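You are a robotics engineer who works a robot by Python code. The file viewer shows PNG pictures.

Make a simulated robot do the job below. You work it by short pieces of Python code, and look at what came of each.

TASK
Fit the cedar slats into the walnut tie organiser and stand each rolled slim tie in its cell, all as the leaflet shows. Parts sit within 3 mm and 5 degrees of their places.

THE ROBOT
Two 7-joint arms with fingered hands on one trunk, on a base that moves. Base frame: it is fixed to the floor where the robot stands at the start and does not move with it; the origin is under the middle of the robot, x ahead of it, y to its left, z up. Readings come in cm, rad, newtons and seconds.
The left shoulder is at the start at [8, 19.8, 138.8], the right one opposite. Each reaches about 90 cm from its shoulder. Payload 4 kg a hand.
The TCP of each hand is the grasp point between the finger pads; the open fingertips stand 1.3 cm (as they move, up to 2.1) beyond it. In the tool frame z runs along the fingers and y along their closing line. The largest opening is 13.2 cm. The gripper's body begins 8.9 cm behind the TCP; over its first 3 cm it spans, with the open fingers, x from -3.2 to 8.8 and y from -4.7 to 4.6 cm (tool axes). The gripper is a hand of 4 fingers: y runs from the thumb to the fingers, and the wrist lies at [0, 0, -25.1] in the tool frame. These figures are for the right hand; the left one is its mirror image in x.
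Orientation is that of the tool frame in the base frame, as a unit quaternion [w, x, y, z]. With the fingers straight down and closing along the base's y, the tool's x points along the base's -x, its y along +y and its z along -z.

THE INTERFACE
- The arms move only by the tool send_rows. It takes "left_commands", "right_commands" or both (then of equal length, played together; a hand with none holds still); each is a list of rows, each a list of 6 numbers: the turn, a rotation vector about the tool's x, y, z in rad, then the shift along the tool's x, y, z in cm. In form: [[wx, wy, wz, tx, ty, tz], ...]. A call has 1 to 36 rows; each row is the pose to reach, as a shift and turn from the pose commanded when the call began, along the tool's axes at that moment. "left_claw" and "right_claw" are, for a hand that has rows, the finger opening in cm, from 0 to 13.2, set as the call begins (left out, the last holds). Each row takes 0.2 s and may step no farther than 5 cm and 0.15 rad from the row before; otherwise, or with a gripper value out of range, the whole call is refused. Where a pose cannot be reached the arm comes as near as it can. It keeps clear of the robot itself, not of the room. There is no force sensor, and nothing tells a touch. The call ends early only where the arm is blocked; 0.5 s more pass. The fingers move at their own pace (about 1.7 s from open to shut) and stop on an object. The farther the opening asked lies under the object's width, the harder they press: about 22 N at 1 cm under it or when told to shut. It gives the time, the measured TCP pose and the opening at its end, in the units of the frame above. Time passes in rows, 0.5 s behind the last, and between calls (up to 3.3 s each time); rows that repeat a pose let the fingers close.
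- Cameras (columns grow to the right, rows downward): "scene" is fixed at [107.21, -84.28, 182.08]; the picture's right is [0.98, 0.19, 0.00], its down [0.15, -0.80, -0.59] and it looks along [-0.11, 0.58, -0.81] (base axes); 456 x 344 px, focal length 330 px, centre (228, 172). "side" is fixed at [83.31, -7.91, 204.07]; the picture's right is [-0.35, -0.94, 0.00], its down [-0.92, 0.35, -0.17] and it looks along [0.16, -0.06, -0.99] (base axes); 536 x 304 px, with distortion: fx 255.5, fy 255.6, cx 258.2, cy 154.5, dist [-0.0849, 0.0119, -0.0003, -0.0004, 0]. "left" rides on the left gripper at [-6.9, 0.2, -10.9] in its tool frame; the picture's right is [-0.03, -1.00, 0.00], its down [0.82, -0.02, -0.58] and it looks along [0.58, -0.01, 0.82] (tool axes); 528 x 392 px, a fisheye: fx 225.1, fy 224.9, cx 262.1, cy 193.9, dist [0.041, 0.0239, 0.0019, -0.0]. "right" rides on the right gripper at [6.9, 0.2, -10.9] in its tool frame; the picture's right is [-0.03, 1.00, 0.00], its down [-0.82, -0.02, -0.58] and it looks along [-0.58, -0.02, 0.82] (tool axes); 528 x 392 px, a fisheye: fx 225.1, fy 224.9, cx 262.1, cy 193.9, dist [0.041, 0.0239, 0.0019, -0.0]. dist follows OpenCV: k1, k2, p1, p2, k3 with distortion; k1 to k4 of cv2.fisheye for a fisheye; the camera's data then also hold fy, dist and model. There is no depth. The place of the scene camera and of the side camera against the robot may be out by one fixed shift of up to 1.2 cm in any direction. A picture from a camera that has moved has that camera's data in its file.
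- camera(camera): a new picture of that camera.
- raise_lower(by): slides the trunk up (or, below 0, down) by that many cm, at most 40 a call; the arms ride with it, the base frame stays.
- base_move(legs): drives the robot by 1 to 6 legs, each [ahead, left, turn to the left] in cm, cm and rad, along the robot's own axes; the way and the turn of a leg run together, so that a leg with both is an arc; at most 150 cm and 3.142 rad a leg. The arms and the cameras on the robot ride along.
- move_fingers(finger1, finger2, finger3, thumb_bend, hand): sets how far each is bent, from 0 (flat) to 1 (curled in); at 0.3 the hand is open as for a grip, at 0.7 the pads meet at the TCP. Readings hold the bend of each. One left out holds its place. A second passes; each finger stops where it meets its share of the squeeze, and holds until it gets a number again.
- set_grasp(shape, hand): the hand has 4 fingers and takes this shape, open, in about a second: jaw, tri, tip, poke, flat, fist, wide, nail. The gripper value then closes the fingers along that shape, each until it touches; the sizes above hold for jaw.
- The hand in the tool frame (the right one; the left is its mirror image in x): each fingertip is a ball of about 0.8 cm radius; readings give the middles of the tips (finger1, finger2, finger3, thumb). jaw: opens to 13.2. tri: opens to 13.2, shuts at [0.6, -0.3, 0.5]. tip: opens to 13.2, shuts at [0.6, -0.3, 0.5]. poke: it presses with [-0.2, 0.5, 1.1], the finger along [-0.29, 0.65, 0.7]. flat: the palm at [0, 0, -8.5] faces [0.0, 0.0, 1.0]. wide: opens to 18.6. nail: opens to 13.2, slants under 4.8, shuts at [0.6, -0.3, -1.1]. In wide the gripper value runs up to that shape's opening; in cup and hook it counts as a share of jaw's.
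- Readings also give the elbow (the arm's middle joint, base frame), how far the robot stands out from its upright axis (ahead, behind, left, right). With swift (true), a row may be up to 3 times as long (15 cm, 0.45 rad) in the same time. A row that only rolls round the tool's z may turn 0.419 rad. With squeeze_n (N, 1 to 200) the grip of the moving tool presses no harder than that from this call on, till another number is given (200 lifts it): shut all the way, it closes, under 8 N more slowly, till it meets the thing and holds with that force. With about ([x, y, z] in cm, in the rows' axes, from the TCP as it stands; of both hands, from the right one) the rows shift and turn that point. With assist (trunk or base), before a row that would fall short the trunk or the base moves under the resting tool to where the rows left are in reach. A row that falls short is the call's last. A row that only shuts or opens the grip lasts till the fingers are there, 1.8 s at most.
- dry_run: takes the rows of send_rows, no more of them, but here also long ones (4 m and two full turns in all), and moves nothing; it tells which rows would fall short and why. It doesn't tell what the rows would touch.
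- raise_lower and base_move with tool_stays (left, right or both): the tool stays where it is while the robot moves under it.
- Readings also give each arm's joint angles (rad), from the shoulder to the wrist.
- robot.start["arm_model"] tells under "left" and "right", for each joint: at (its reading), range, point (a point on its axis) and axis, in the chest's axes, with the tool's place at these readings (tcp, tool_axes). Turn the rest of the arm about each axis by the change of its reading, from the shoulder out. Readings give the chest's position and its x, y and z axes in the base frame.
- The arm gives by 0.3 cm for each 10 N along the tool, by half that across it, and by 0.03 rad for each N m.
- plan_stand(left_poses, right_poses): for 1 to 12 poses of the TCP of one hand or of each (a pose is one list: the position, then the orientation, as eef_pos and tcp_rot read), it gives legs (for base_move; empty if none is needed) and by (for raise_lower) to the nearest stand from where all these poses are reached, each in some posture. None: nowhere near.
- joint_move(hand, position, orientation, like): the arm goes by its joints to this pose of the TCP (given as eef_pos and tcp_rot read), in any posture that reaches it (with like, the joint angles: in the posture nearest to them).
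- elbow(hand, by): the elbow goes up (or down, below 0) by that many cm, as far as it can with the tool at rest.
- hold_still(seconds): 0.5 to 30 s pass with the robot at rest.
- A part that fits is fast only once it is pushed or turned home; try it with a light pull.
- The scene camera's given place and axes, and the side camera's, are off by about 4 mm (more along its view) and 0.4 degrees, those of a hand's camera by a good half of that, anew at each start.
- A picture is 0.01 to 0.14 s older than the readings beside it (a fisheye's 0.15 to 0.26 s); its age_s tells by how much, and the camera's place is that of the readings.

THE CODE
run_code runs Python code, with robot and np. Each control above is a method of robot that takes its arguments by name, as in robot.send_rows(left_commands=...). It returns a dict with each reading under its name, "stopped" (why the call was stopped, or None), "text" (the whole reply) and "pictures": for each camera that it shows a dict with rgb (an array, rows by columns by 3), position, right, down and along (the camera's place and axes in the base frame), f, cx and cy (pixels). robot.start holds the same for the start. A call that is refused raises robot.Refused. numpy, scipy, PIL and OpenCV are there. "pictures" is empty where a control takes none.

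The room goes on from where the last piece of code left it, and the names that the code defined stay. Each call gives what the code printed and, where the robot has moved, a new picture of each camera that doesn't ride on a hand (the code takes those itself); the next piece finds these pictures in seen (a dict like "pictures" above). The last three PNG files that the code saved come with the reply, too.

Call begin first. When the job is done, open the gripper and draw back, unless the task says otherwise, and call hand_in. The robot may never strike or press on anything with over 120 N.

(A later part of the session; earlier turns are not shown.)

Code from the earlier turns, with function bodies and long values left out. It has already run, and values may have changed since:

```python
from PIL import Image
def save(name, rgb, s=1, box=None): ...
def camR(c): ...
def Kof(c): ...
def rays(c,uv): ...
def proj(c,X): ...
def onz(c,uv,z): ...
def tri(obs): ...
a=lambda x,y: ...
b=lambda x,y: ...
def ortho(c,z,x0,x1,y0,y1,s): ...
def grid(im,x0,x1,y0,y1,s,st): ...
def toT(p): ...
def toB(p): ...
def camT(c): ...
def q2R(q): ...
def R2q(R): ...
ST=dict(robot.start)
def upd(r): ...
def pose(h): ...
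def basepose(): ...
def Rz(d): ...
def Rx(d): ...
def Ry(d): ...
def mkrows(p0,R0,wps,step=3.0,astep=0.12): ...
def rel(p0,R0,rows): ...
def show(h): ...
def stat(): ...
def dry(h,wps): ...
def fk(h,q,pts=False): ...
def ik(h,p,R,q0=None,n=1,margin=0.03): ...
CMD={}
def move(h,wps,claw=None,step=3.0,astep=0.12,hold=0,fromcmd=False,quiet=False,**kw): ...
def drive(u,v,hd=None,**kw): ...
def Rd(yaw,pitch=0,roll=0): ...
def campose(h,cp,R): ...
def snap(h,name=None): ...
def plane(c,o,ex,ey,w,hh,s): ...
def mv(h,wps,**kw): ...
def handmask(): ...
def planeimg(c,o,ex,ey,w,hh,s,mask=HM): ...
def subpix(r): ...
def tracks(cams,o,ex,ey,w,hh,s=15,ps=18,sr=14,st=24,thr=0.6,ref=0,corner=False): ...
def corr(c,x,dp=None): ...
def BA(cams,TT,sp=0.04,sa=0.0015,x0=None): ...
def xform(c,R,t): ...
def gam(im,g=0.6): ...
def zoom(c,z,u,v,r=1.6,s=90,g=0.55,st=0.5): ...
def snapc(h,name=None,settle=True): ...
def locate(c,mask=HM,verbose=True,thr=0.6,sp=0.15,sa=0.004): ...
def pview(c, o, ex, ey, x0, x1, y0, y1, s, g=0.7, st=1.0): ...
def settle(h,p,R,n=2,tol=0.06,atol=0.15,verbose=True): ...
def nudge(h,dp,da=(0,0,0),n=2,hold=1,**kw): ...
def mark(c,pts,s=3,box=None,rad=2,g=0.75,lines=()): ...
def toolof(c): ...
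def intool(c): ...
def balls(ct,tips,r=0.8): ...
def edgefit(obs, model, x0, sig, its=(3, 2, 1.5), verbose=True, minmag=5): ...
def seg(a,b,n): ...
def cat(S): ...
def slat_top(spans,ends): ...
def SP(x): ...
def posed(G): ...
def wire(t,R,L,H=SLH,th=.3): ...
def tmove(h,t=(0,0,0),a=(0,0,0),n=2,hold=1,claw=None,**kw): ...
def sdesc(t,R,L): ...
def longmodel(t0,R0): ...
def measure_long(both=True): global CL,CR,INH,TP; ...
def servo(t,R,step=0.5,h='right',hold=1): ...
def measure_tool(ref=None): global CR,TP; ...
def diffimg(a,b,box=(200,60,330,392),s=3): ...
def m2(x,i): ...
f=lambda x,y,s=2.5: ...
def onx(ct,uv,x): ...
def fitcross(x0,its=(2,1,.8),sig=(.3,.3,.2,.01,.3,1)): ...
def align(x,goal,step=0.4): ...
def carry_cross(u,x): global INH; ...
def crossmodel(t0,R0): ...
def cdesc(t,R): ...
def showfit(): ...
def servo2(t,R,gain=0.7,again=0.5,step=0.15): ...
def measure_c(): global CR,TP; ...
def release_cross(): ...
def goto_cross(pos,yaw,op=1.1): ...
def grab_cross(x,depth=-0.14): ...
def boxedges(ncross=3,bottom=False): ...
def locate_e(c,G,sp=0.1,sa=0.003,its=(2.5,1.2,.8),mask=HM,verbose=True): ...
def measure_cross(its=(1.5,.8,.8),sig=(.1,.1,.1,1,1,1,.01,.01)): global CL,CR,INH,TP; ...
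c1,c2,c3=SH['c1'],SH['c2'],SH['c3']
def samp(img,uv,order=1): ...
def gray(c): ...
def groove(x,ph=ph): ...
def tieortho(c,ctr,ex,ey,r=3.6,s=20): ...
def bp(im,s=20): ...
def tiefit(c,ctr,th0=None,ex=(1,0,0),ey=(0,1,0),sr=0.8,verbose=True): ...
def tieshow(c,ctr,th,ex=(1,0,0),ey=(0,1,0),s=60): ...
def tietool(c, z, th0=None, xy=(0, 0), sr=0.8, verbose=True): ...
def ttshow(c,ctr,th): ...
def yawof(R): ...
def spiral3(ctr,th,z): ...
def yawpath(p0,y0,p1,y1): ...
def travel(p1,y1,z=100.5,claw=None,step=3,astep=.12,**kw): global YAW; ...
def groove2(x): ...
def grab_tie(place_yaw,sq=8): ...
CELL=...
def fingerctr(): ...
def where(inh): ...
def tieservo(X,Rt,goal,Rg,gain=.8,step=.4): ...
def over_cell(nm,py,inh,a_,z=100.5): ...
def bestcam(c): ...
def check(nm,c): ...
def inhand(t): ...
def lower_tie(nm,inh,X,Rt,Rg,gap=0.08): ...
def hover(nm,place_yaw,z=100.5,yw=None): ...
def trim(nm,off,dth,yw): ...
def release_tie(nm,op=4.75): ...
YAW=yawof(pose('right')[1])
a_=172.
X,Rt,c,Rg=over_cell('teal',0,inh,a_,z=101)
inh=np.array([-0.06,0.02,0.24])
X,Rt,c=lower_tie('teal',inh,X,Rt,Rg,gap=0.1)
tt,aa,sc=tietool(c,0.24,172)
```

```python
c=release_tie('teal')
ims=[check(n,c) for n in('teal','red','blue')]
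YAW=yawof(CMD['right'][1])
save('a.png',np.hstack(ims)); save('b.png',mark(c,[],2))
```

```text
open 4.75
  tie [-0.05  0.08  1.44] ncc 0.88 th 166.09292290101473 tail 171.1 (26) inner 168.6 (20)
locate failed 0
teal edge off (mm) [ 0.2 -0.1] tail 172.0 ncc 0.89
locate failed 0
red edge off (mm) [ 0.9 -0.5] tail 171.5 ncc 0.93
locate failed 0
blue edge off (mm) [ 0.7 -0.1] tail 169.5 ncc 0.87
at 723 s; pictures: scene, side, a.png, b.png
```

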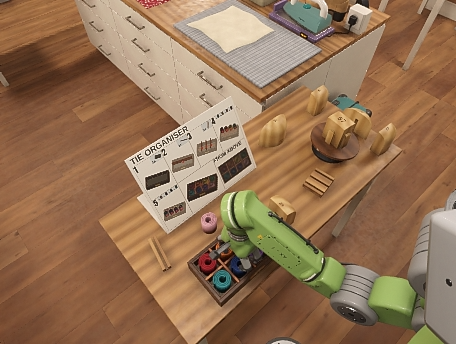

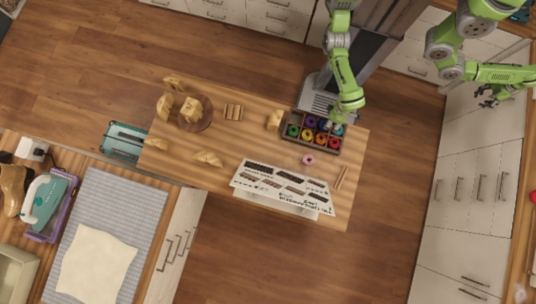

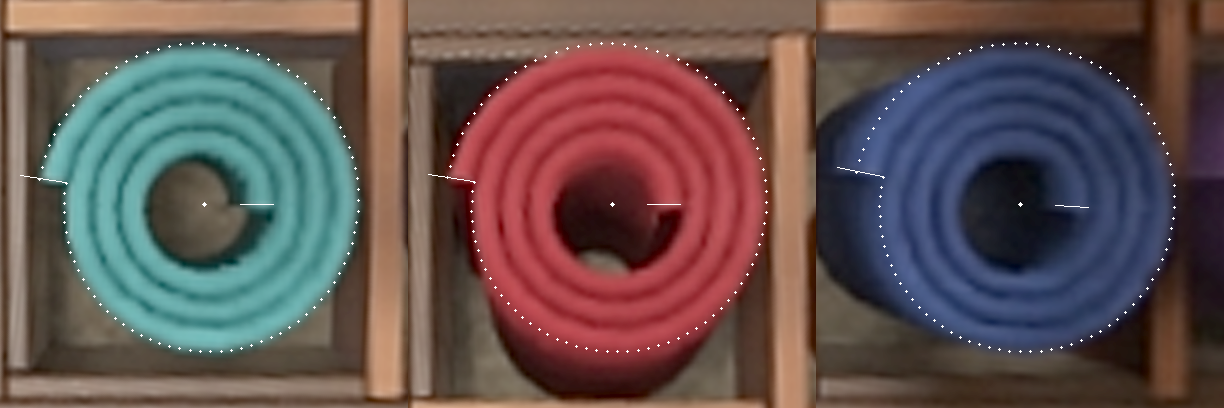

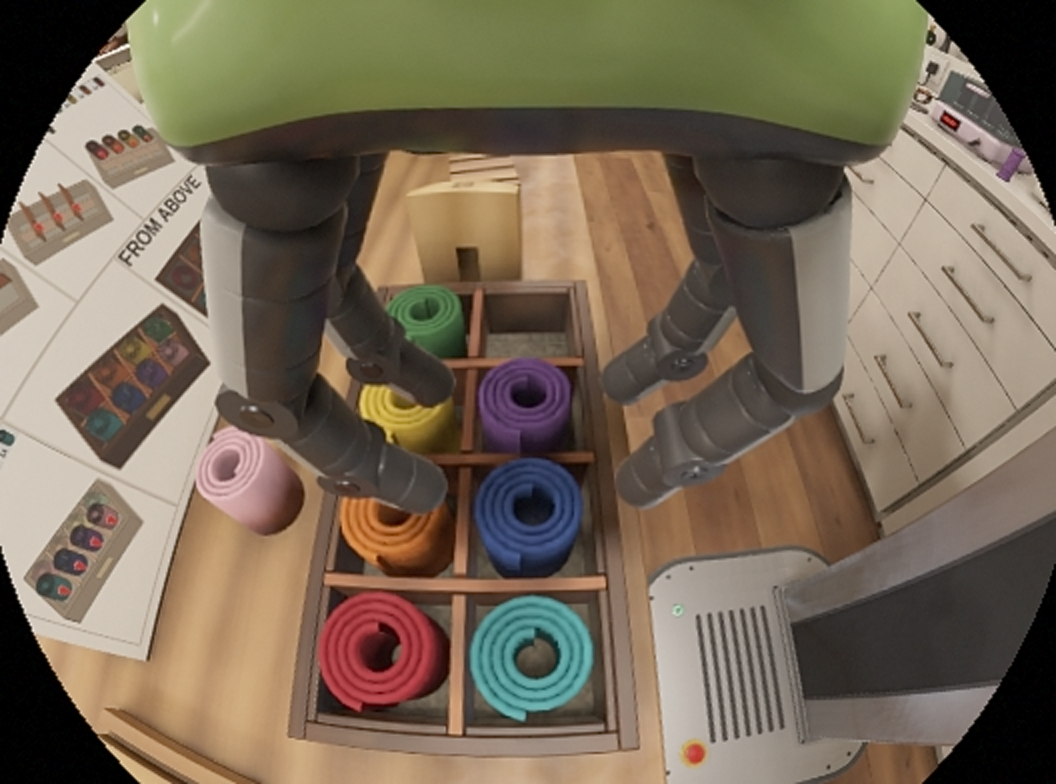

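```python
c,t,a_=hover('pink',0,z=100)
print(ST['right_joint angles'])
save('a.png',ttshow(c,t,a_)); save('b.png',mark(c,[],2))
```

```text
pick yaw 234.0
right at [ 26.9  -27.64  99.8 ] err [ 0.3  -0.08 -0.2 ] aerr [ 0.23  0.   -0.04] open 5.06
right at [ 26.82 -27.74  89.27] err [ 0.22 -0.18 -0.23] aerr [-0.    0.23  0.05] open 5.06
  tie [ 0.23 -0.15  3.41] ncc 0.89 th 166.0 tail 171.5 (17) inner 170.0 (47)
open 5.06 world [ 26.7  -27.41  85.95] 45.489970440471595
[-0.138, 0.208, 0.983, 0.36, 2.546, 1.878, -1.405]
at 734 s; pictures: scene, side, a.png, b.png
```

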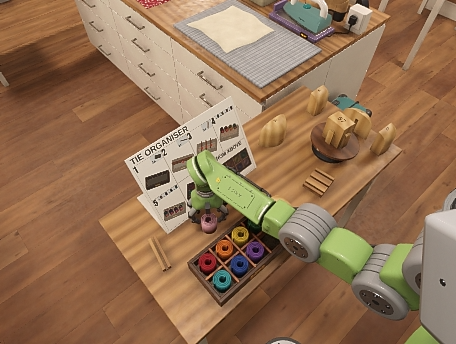

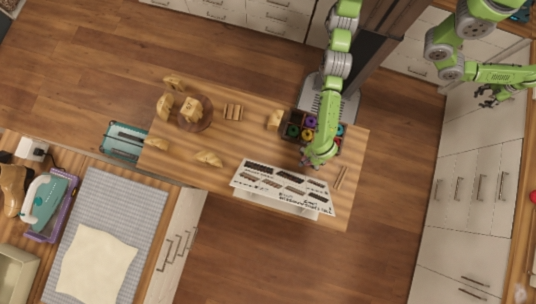

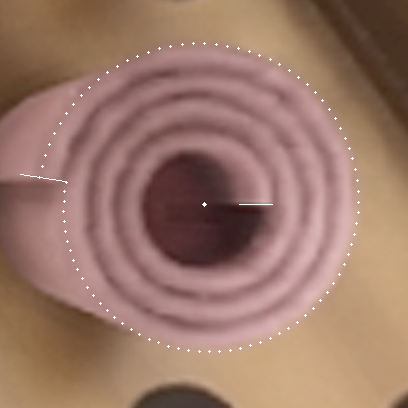

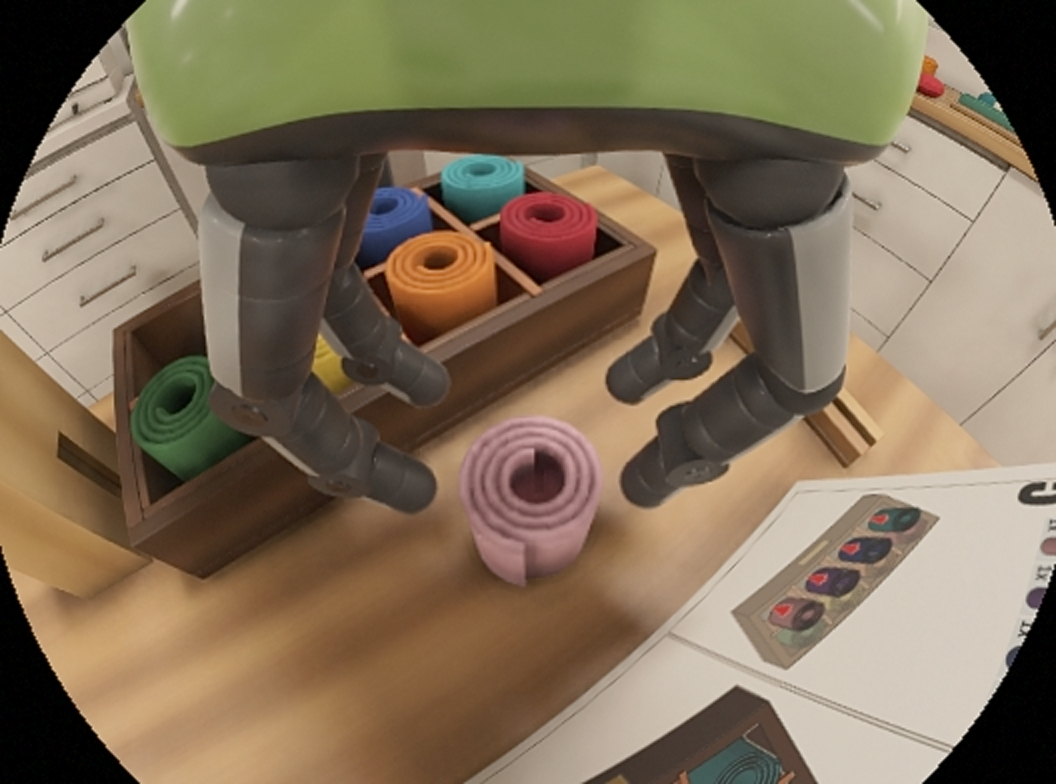

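```python
t,a_,cin=grab_tie(0)
print(fingerctr())
```

```text
tie [ 0.25 -0.15  3.37] ncc 0.91 th 166.0 tail 171.5 (17) inner 170.5 (45)
  tie [-0.05  0.06  1.77] ncc 0.85 th 172.0 tail 171.5 (21) inner 173.0 (35)
z 86.16274892094106 86.09999999999998
  tie [-0.03 -0.14  0.18] ncc 0.85 th 172.0 tail 172.0 (26) inner 170.5 (34)
3.73 [[1.85, 2.6, 0.58], [-1.79, 2.68, 0.49], [-1.77, -2.63, 0.49], [1.88, -2.59, 0.5]]
  tie [-0.01  0.05  0.18] ncc 0.87 th 172.0 tail 172.0 (21) inner 174.0 (29)
3.72 [[1.85, 2.6, 0.58], [-1.79, 2.68, 0.49], [-1.77, -2.63, 0.49], [1.88, -2.59, 0.5]]
  tie [-0.01  0.04  0.18] ncc 0.86 th 172.0 tail 172.0 (21) inner 174.0 (27)
[-0.    0.01  3.2 ]
at 743 s; pictures: scene, side, a.png, b.png
```

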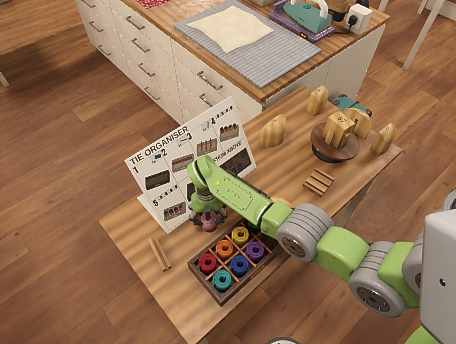

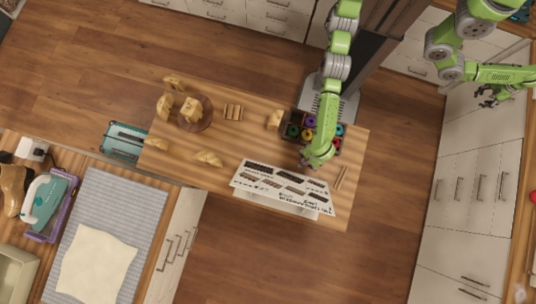

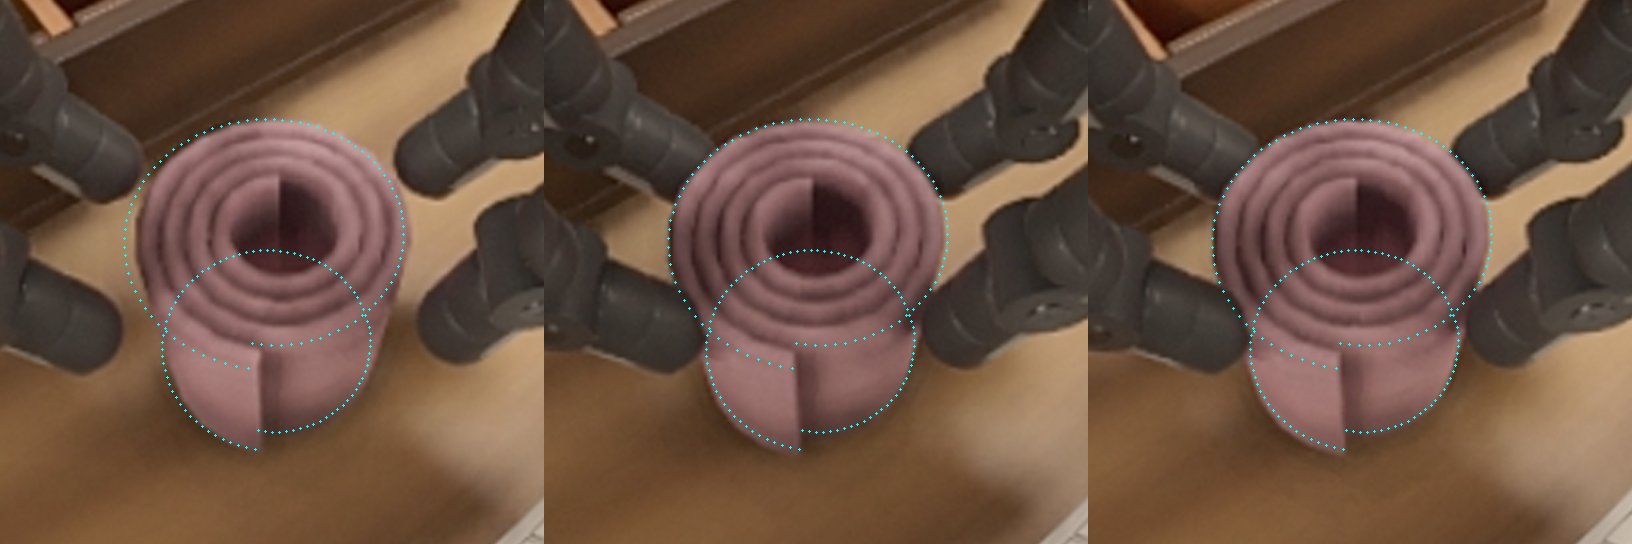

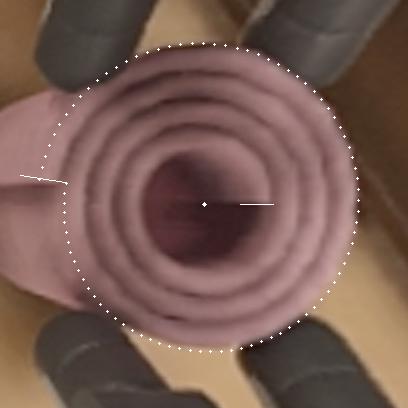

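```python
inh=np.array([0.01,0.03,0.19]); a_=172.
X,Rt,c,Rg=over_cell('pink',0,inh,a_,z=101)
print(ST['right_joint angles'])
tt,aa,sc=tietool(c,0.19,172)
save('a.png',ttshow(c,tt,aa)); save('b.png',mark(c,[],2))
```

```text
right at [ 37.6  -45.69  92.  ] err [ 0.17 -0.13 -0.2 ] aerr [0.05 0.1  0.42] open 3.77
locate failed 0
raw [ 37.48 -45.94  91.81]   edge [ 37.5  -45.89  91.88]   tcp [ 37.58 -45.69  91.83]
locate failed 0
raw [ 37.43 -45.57  91.82]   edge [ 37.51 -45.53  92.04]   tcp [ 37.59 -45.31  92.02]
goal [ 37.41 -45.52] now [ 37.51 -45.49  91.93] yaw -0.08981641120175454
[0.113, -0.375, 0.757, 1.592, 2.079, 2.597, 1.965]
  tie [-0.05  0.11  0.19] ncc 0.90 th 172 tail 173.0 (31) inner 170.0 (31)
at 758 s; pictures: scene, side, a.png, b.png
```

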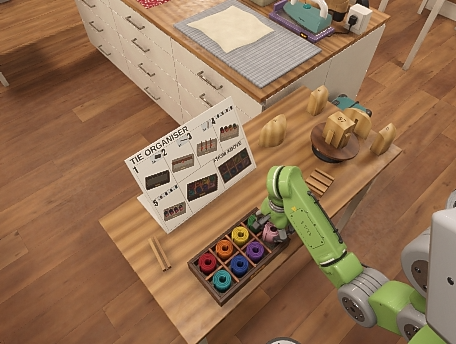

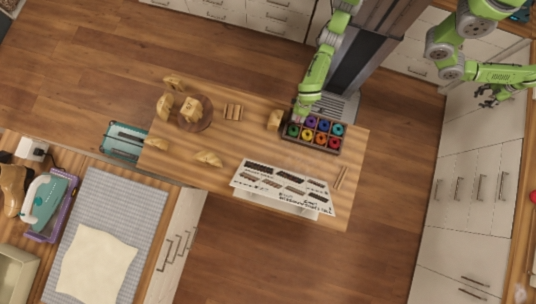

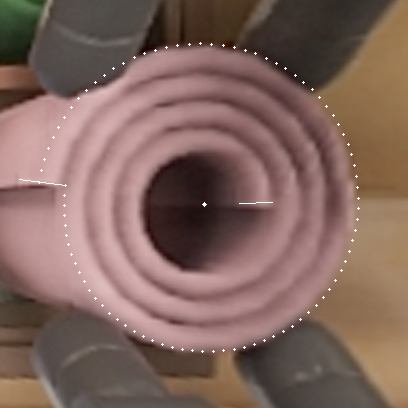

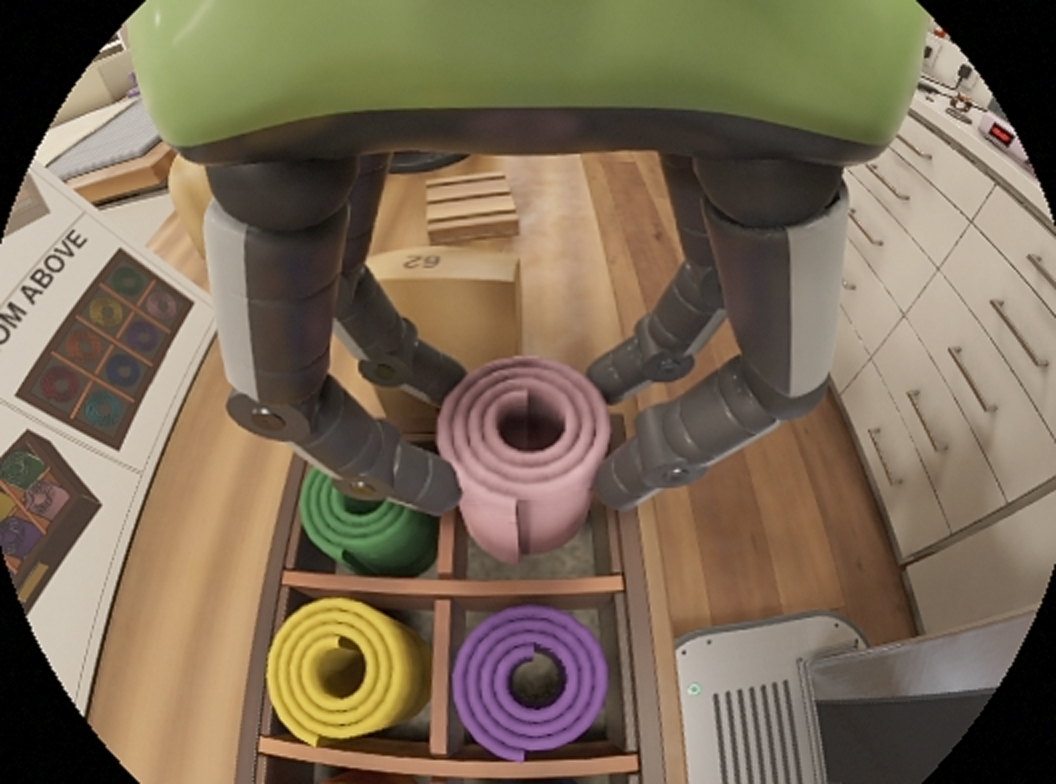

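```python
inh=np.array([-0.03,0.08,0.19])
X,Rt,c=lower_tie('pink',inh,X,Rt,Rg,gap=0.1)
tt,aa,sc=tietool(c,0.19,172)
save('b.png',mark(c,[],2))
```

```text
locate failed 0
raw [ 37.43 -45.36  89.51]   edge [ 37.45 -45.49  89.59]   tcp [ 37.64 -45.27  89.53]
locate failed 0
raw [ 37.27 -45.49  87.52]   edge [ 37.41 -45.6   87.49]   tcp [ 37.45 -45.41  87.54]
locate failed 0
raw [ 37.36 -45.57  87.44]   edge [ 37.44 -45.62  87.39]   tcp [ 37.48 -45.52  87.53]
locate failed 0
raw [ 37.43 -45.45  87.12]   edge [ 37.4  -45.62  87.07]   tcp [ 37.48 -45.45  87.12]
left to go [-0.01  0.03 -0.04] yaw -0.13515535780248894 [[1.85, 2.6, 0.58], [-1.79, 2.68, 0.49], [-1.83, -2.61, 0.49], [1.88, -2.59, 0.5]]
  tie [-0.05  0.1   0.19] ncc 0.91 th 172 tail 173.5 (37) inner 171.0 (29)
at 767 s; pictures: scene, side, b.png
```

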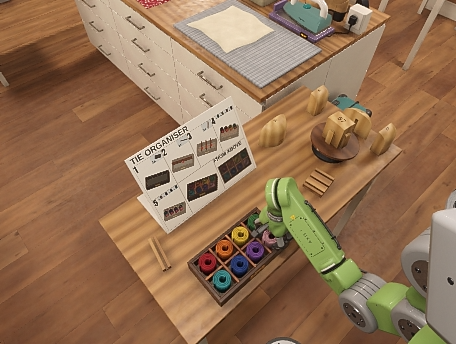

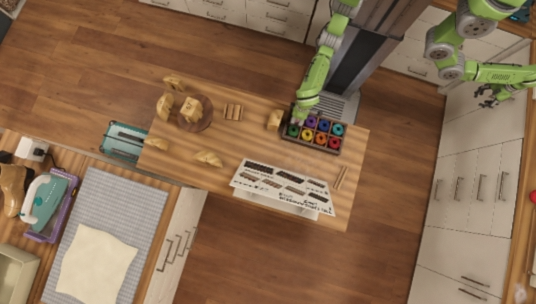

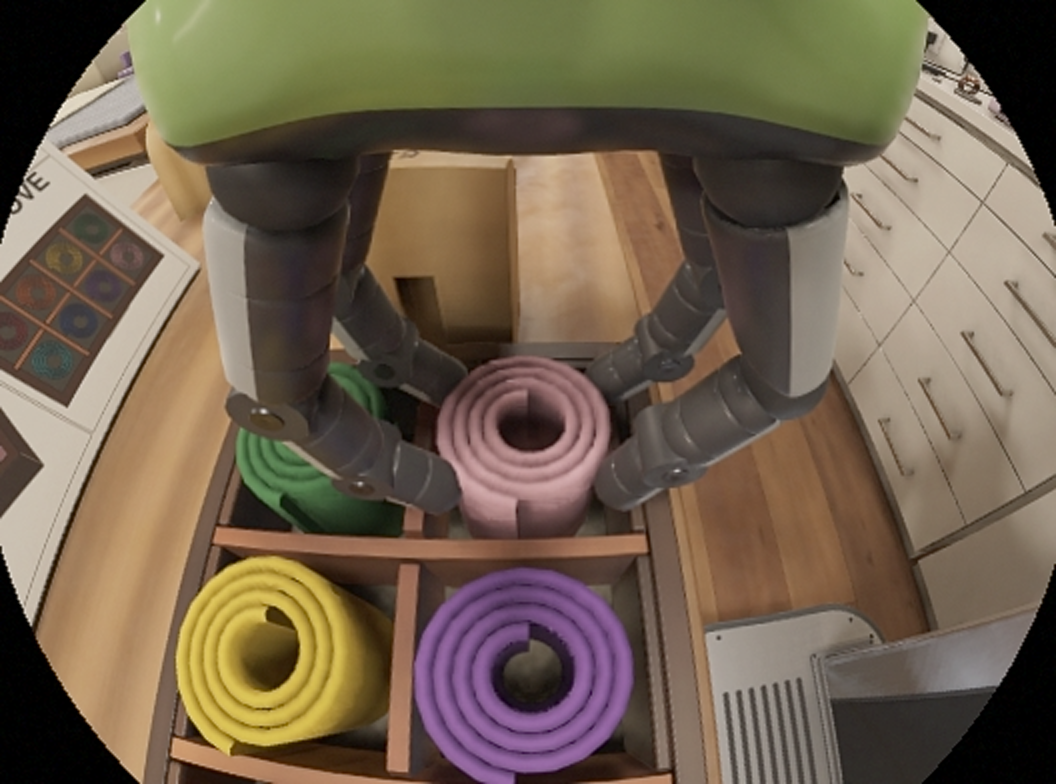

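```python
c=release_tie('pink')
ims=[check(n,c) for n in('pink','green','purple','yellow')]
YAW=yawof(CMD['right'][1])
save('a.png',np.hstack(ims)); save('b.png',mark(c,[],2))
```

```text
open 4.8
  tie [0.05 0.01 1.23] ncc 0.91 th 172.09235001985843 tail 172.6 (34) inner 168.6 (20)
locate failed 0
pink edge off (mm) [-1.2 -1. ] tail 173.0 ncc 0.89
locate failed 0
green edge off (mm) [-0.3 -0.6] tail 173.5 ncc 0.93
locate failed 0
purple edge off (mm) [-0.9  0.5] tail 156.0 ncc 0.15
locate failed 0
yellow edge off (mm) [-0.4  0.5] tail 184.0 ncc 0.29
at 774 s; pictures: scene, side, a.png, b.png
```

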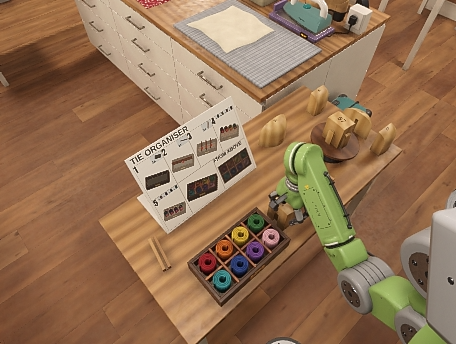

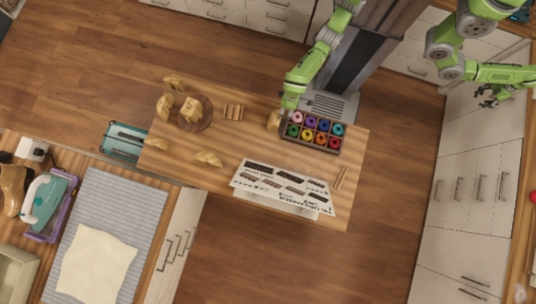

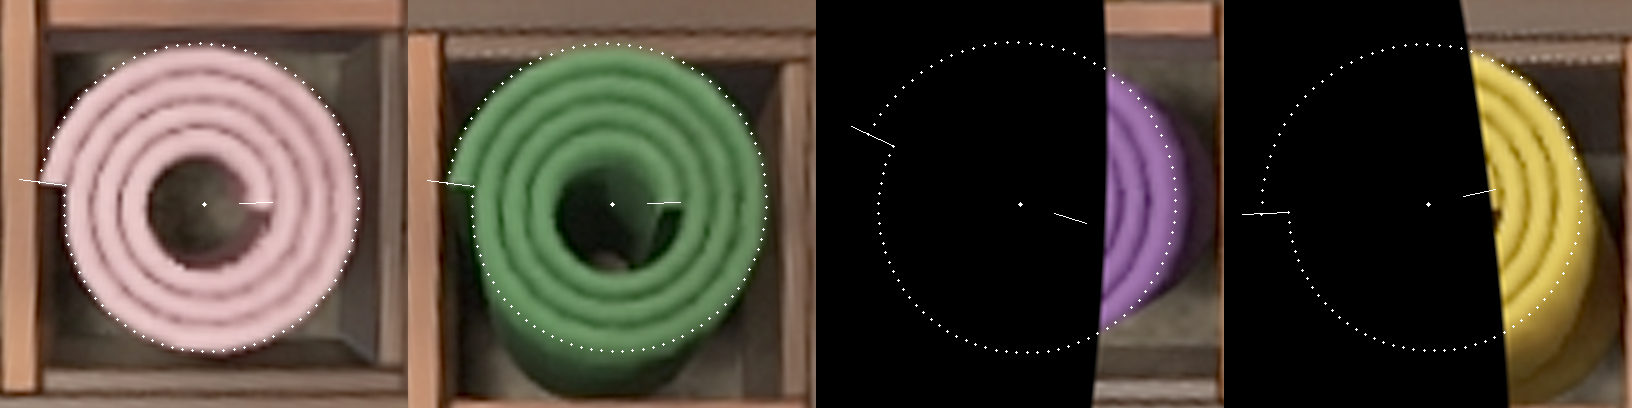

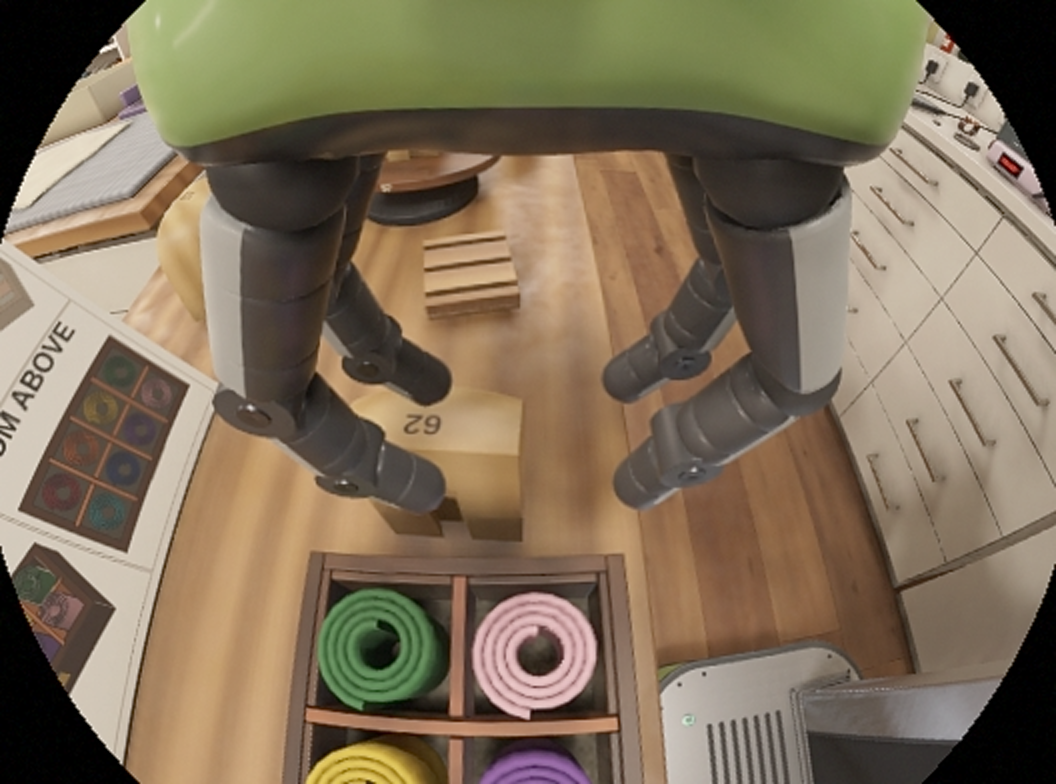

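```python
cols=[('green','pink'),('yellow','purple'),('orange','blue'),('red','teal')]
tmove('right',(0,0,-2),n=2)
ims={}
for col in cols:
    u=CELL[col[0]][0]
    mv('right',(np.array([u+5.5,-42.14,97.]),Rd(0)),fromcmd=True,step=1.5); upd(robot.hold_still(seconds=0.5))
    c=snapc('right')
    for n in col: ims[n]=check(n,c)
YAW=0
save('a.png',np.vstack([np.hstack([ims[n] for n in r]) for r in(('red','orange','yellow','green'),('teal','blue','purple','pink'))]))
save('b.png',mark(c,[],2))
```

```text
right at [ 43.16 -42.14  96.83] err [ 0.24  0.   -0.17] aerr [-0.26  0.25 -0.2 ] open 4.8
locate failed 0
green edge off (mm) [-0.2 -0.4] tail 173.5 ncc 0.91
locate failed 0
pink edge off (mm) [-1.1 -0.9] tail 173.5 ncc 0.89
right at [ 36.4  -42.18  96.85] err [ 0.26 -0.04 -0.15] aerr [-0.21  0.1  -0.2 ] open 4.8
locate failed 0
yellow edge off (mm) [-0.9  0.7] tail 172.0 ncc 0.91
locate failed 0
purple edge off (mm) [-1.2  0.3] tail 173.5 ncc 0.90
right at [ 29.7  -42.2   96.85] err [ 0.32 -0.06 -0.15] aerr [-0.21  0.1  -0.09] open 4.8
locate failed 0
orange edge off (mm) [-0.3 -1.2] tail 172.5 ncc 0.89
locate failed 0
blue edge off (mm) [ 0.6 -0.3] tail 169.0 ncc 0.88
right at [ 22.72 -42.03  96.78] err [ 0.11  0.11 -0.22] aerr [-0.21  0.1  -0.09] open 4.8
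locate failed 0
red edge off (mm) [ 0.9 -0.5] tail 172.0 ncc 0.92
locate failed 0
teal edge off (mm) [ 0.2 -0.1] tail 172.5 ncc 0.88
at 784 s; pictures: scene, side, a.png, b.png
```

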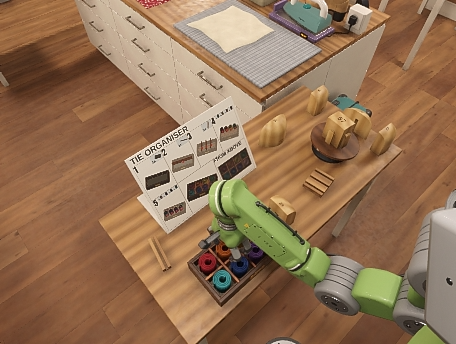

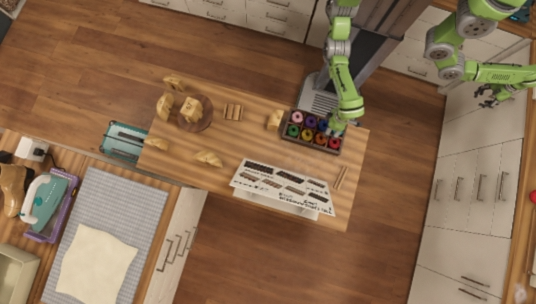

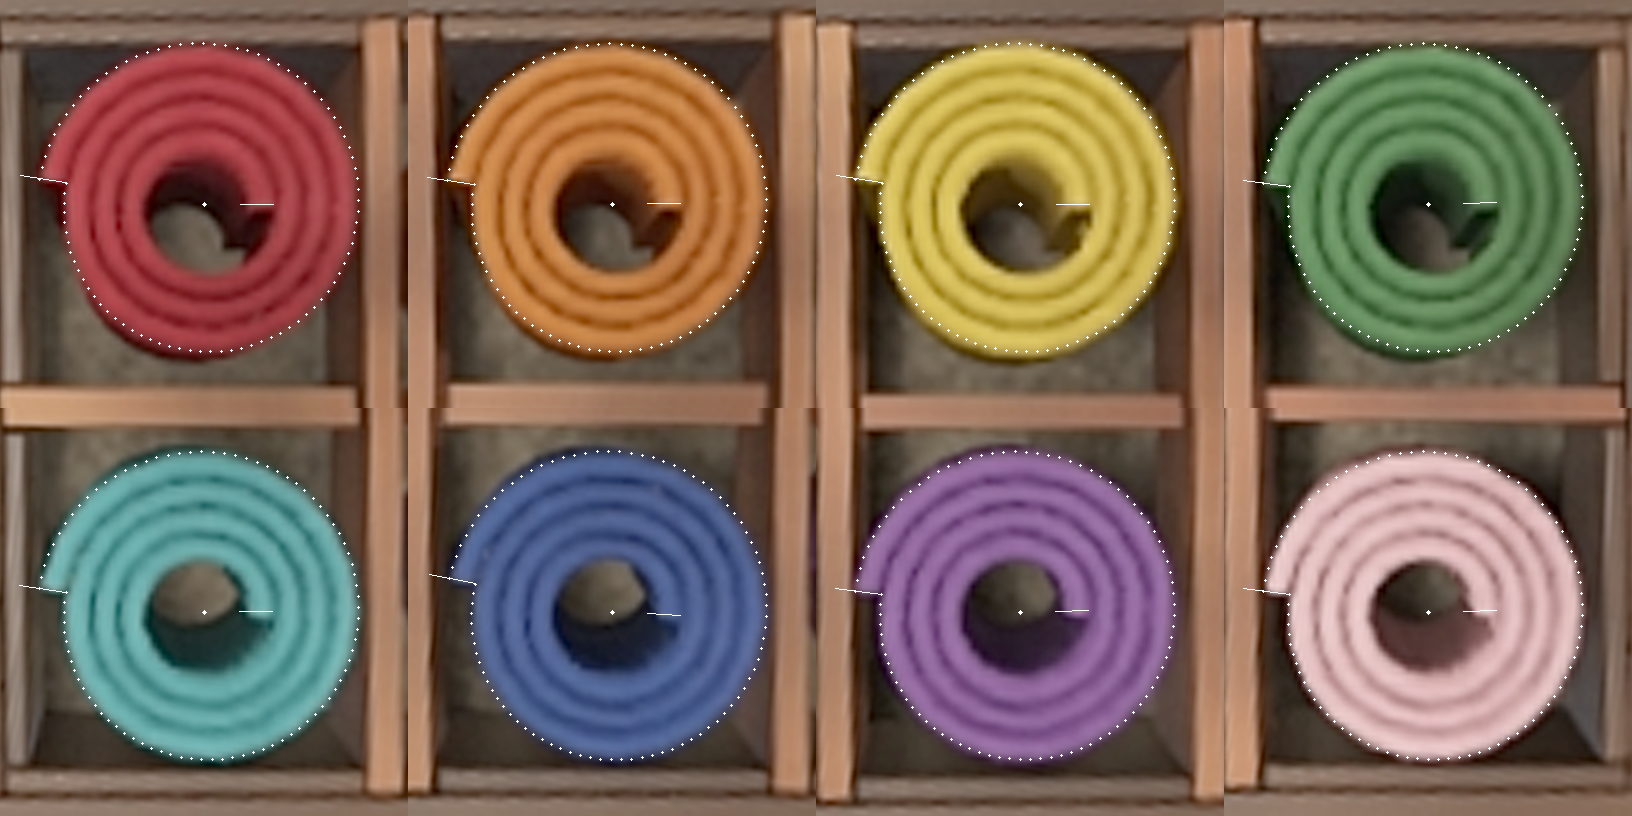

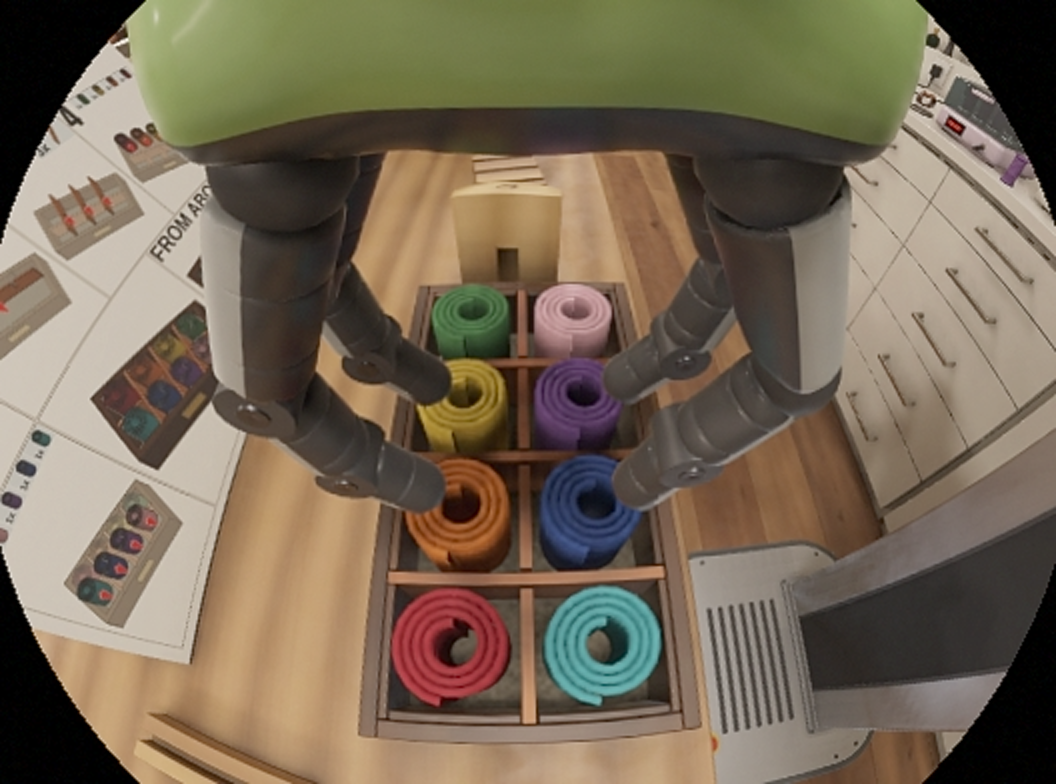

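```python
travel(np.array([27.3,-40.,99.]),90,z=100,claw=9,step=2,astep=.1); upd(robot.hold_still(seconds=0.5))
c1=snapc('right')
for n in CELL: check(n,c1)
save('a.png',mark(c1,[],2.5))
```

```text
right at [ 27.51 -40.    99.  ] err [ 0.21  0.   -0.  ] aerr [-0.04  0.11 -0.11] open 8.54
locate failed 0
red edge off (mm) [ 0.8 -0.6] tail 173.5 ncc 0.51
locate failed 0
orange edge off (mm) [ 0.  -1.1] tail 172.0 ncc 0.90
locate failed 0
yellow edge off (mm) [-0.9  0.6] tail 173.0 ncc 0.92
locate failed 0
green edge off (mm) [-0.4 -0.3] tail 174.0 ncc 0.58
locate failed 0
teal edge off (mm) [ 0.2 -0.2] tail 172.0 ncc 0.89
locate failed 0
blue edge off (mm) [ 0.7 -0.4] tail 169.0 ncc 0.89
locate failed 0
purple edge off (mm) [-1.4  0.6] tail 173.5 ncc 0.93
locate failed 0
pink edge off (mm) [-1.4 -0.9] tail 173.0 ncc 0.91
at 790 s; pictures: scene, side, a.png
```

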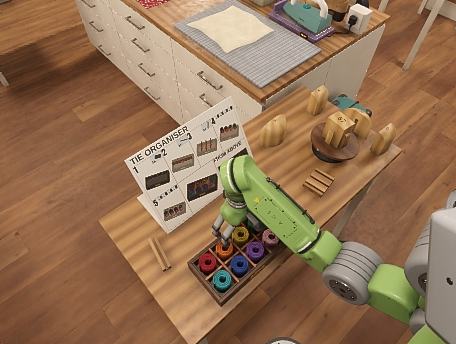

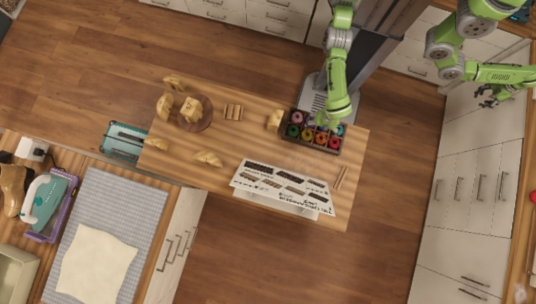

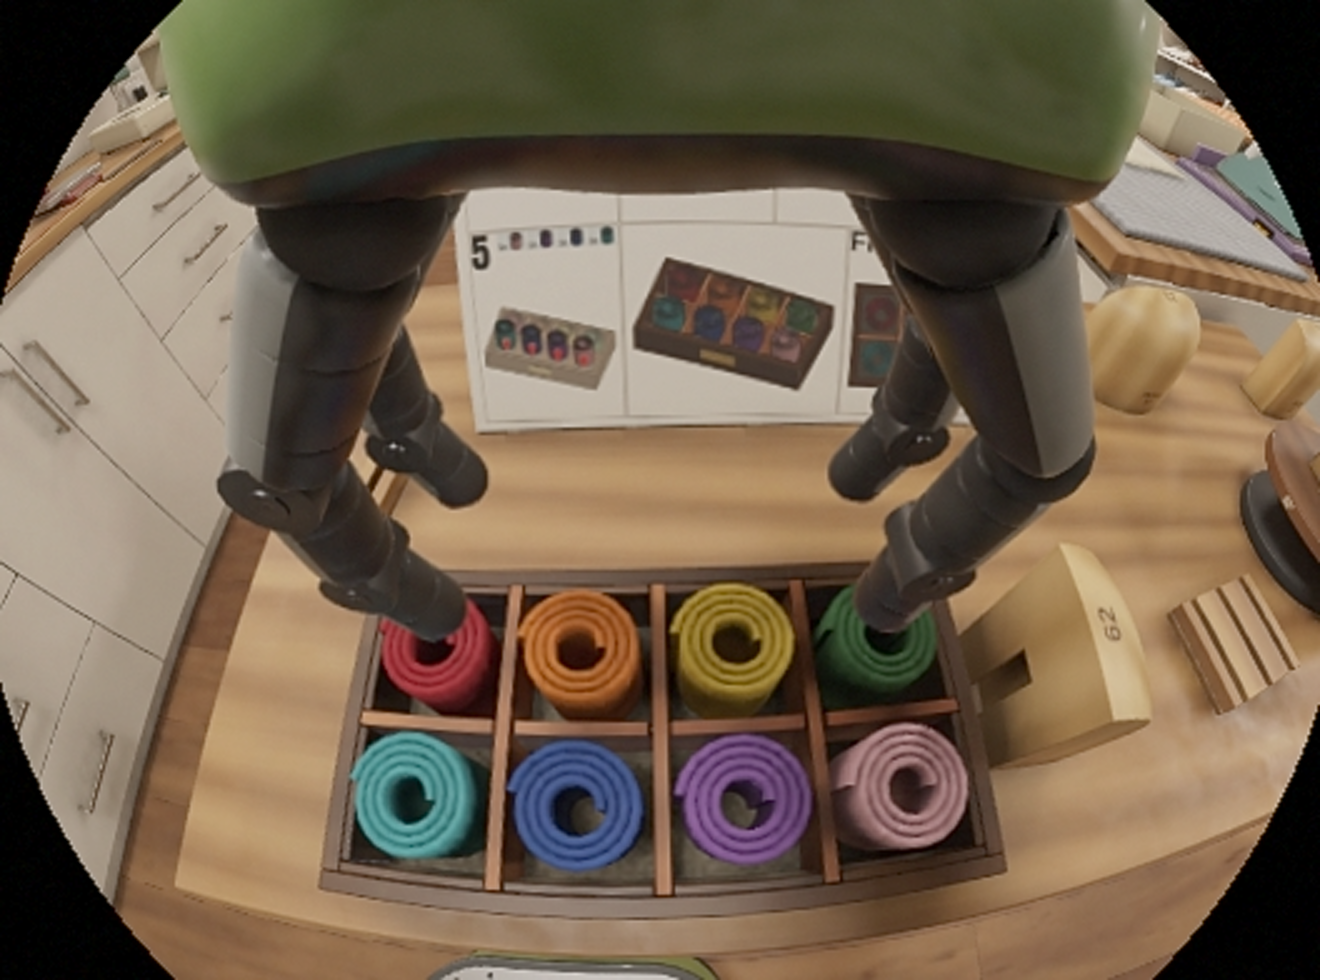

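```python
im=trim('blue',(0.065,-0.035),3,-3)
YAW=yawof(CMD['right'][1]); c=snapc('right')
ims=[im]+[check(n,c) for n in('orange','purple','yellow')]
save('a.png',np.hstack(ims)); save('b.png',mark(c,[],2))
```

```text
right at [ 24.26 -45.53  90.28] err [ 0.32  0.03 -0.22] aerr [ 0.1  -0.05  0.14] open 4.9
locate failed 0
raw [ 24.1  -45.67  90.47]   edge [ 24.25 -45.86  90.22]   tcp [ 24.27 -45.58  90.32]
  tie [0.23 0.26 3.25] ncc 0.91 th 169.0 tail 172.0 (23) inner 167.0 (10)
locate failed 0
raw [ 24.   -45.56  88.64]   edge [ 23.93 -45.66  88.49]   tcp [ 23.86 -45.36  88.45]
locate failed 0
raw [ 23.88 -45.61  87.36]   edge [ 23.91 -45.68  87.35]   tcp [ 23.86 -45.45  87.44]
  tie [-0.07  0.12  0.27] ncc 0.86 th 175.0 tail 172.0 (25) inner 168.5 (15)
  tie [-0.09  0.1   0.27] ncc 0.86 th 175.0 tail 171.0 (24) inner 168.0 (12)
3.8 [-0.12  0.    3.24]
inh [-0.06  0.04  0.32]
locate failed 0
raw [ 24.05 -45.59  87.53]   edge [ 24.   -45.66  87.48]   tcp [ 23.93 -45.49  87.49]
locate failed 0
raw [ 23.75 -45.51  87.73]   edge [ 23.91 -45.58  87.49]   tcp [ 23.9  -45.36  87.53]
locate failed 1
raw [ 23.85 -45.53  87.32]   edge [ 23.94 -45.54  87.2 ]   tcp [ 23.94 -45.32  87.24]
locate failed 1
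raw [ 23.74 -45.41  87.16]   edge [ 23.9  -45.54  87.09]   tcp [ 23.89 -45.31  87.2 ]
left to go [ 0.01 -0.06 -0.1 ] -0.12442239446307984
open 4.77
  tie [-0.15  0.16  1.3 ] ncc 0.87 th 166.09219846677206 tail 169.1 (22) inner 165.6 (14)
locate failed 0
blue edge off (mm) [-0.4  1. ] tail 170.0 ncc 0.91
locate failed 0
orange edge off (mm) [ 0.2 -0.7] tail 172.0 ncc 0.91
locate failed 0
purple edge off (mm) [-1.6  0.4] tail 172.5 ncc 0.91
locate failed 0
yellow edge off (mm) [-0.9  0.4] tail 172.0 ncc 0.47
at 814 s; pictures: scene, side, a.png, b.png
```

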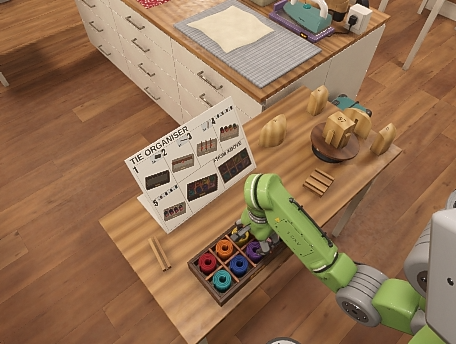

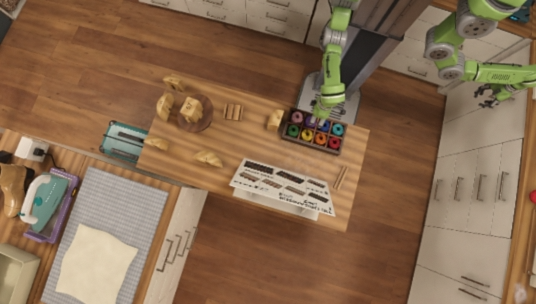

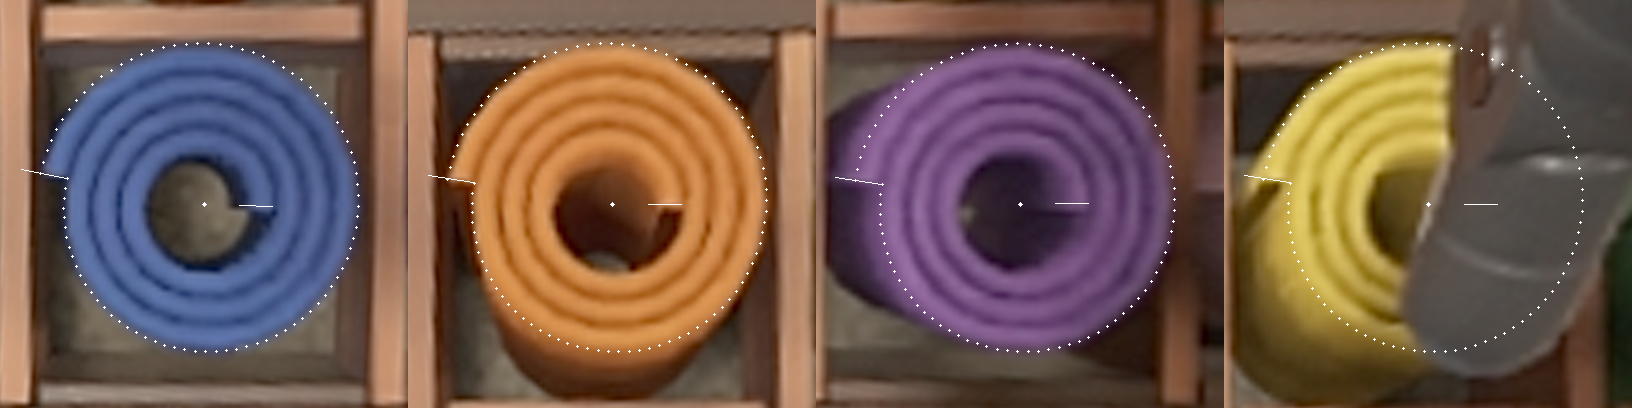

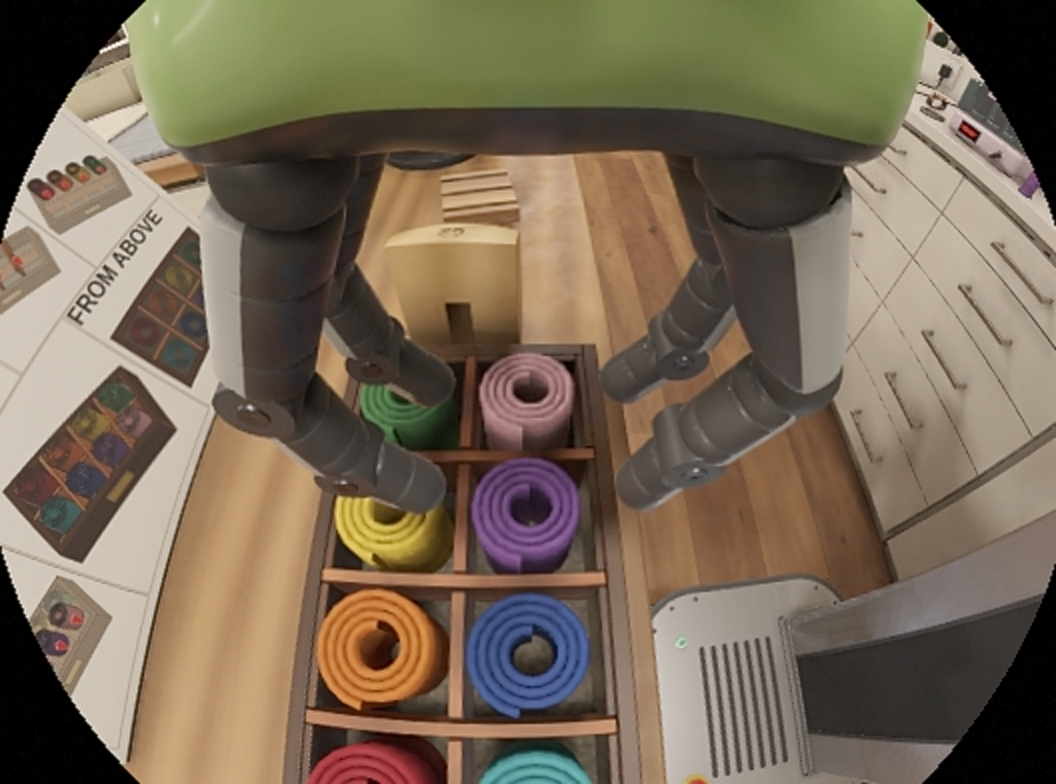

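```python
travel(np.array([27.3,-40.,101.]),90,z=101,claw=13,step=2,astep=.1); upd(robot.hold_still(seconds=0.5))
c1=snapc('right')
for n in CELL: check(n,c1)
save('a.png',mark(c1,[],2.5))
mv('right',(np.array([30,-58.,108.]),Rd(90)),fromcmd=True,step=2); upd(robot.hold_still(seconds=2))
c2=snapc('right'); save('b.png',mark(c2,[],2.5))
s0=robot.start['pictures']; 
s1=robot.camera(camera='scene')['pictures']['scene']['rgb']
from PIL import Image
im=np.hstack([s0['scene']['rgb'][60:344,80:420],s1[60:344,80:420]])
Image.fromarray(im).resize((im.shape[1]*5//2,im.shape[0]*5//2),Image.LANCZOS).save('c.png')
```

```text
right at [ 27.56 -40.04 100.77] err [ 0.26 -0.04 -0.23] aerr [-0.04  0.47 -0.11] open 13.08
locate failed 0
red edge off (mm) [ 0.7 -0.4] tail 174.0 ncc 0.84
locate failed 0
orange edge off (mm) [ 0.4 -0.4] tail 172.0 ncc 0.88
locate failed 0
yellow edge off (mm) [-0.8  0.7] tail 172.0 ncc 0.89
locate failed 0
green edge off (mm) [-0.2 -0.1] tail 174.0 ncc 0.88
locate failed 0
teal edge off (mm) [ 0.2 -0.2] tail 172.0 ncc 0.89
locate failed 0
blue edge off (mm) [-0.3  1. ] tail 169.5 ncc 0.90
locate failed 0
purple edge off (mm) [-1.4  0.6] tail 173.5 ncc 0.93
locate failed 0
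pink edge off (mm) [-1.3 -0.9] tail 172.5 ncc 0.91
right at [ 28.92 -49.93 104.61] err [-1.08  8.07 -3.39] aerr [0.32 0.47 0.25] open 13.08
time: 820.9
left_eef_pos: [88.5, -127.65, 93.56]
left_tcp_rot: [-0.002, 0.692, 0.722, 0.0]
left_opening: 3.01
left_shape: jaw
left_bend: [0.61, 0.61, 0.61, 0.61]
left_fingertips: [[-1.81, 2.36, 0.51], [1.76, 2.35, 0.49], [1.78, -2.26, 0.48], [-1.79, -2.3, 0.49]]
left_joint angles: [1.63, -0.059, 0.735, 1.285, 2.107, 2.567, -1.963]
left_elbow: [105.31, -103.07, 110.46]
right_eef_pos: [111.13, -48.4, 104.61]
right_tcp_rot: [0.003, 0.947, -0.321, -0.004]
right_opening: 13.08
right_shape: jaw
right_bend: [0.31, 0.3, 0.31, 0.31]
right_fingertips: [[1.76, 7.33, 0.59], [-1.83, 7.37, 0.6], [-1.83, -7.
Traceback (most recent call last):
  File "code112", line 5, in <module>
    mv('right',(np.array([30,-58.,108.]),Rd(90)),fromcmd=True,step=2); upd(robot.hold_still(seconds=2))
    ~~^^^^^^^^^^^^^^^^^^^^^^^^^^^^^^^^^^^^^^^^^^^^^^^^^^^^^^^^^^^^^^^
  File "code10", line 6, in mv
    if np.linalg.norm(pose(h)[0]-wps[-1][0])>0.8: print(r['text'][:600]); raise RuntimeError('short')
                                                                          ^^^^^^^^^^^^^^^^^^^^^^^^^^^
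RuntimeError: short
at 821 s; pictures: scene, side, a.png
```

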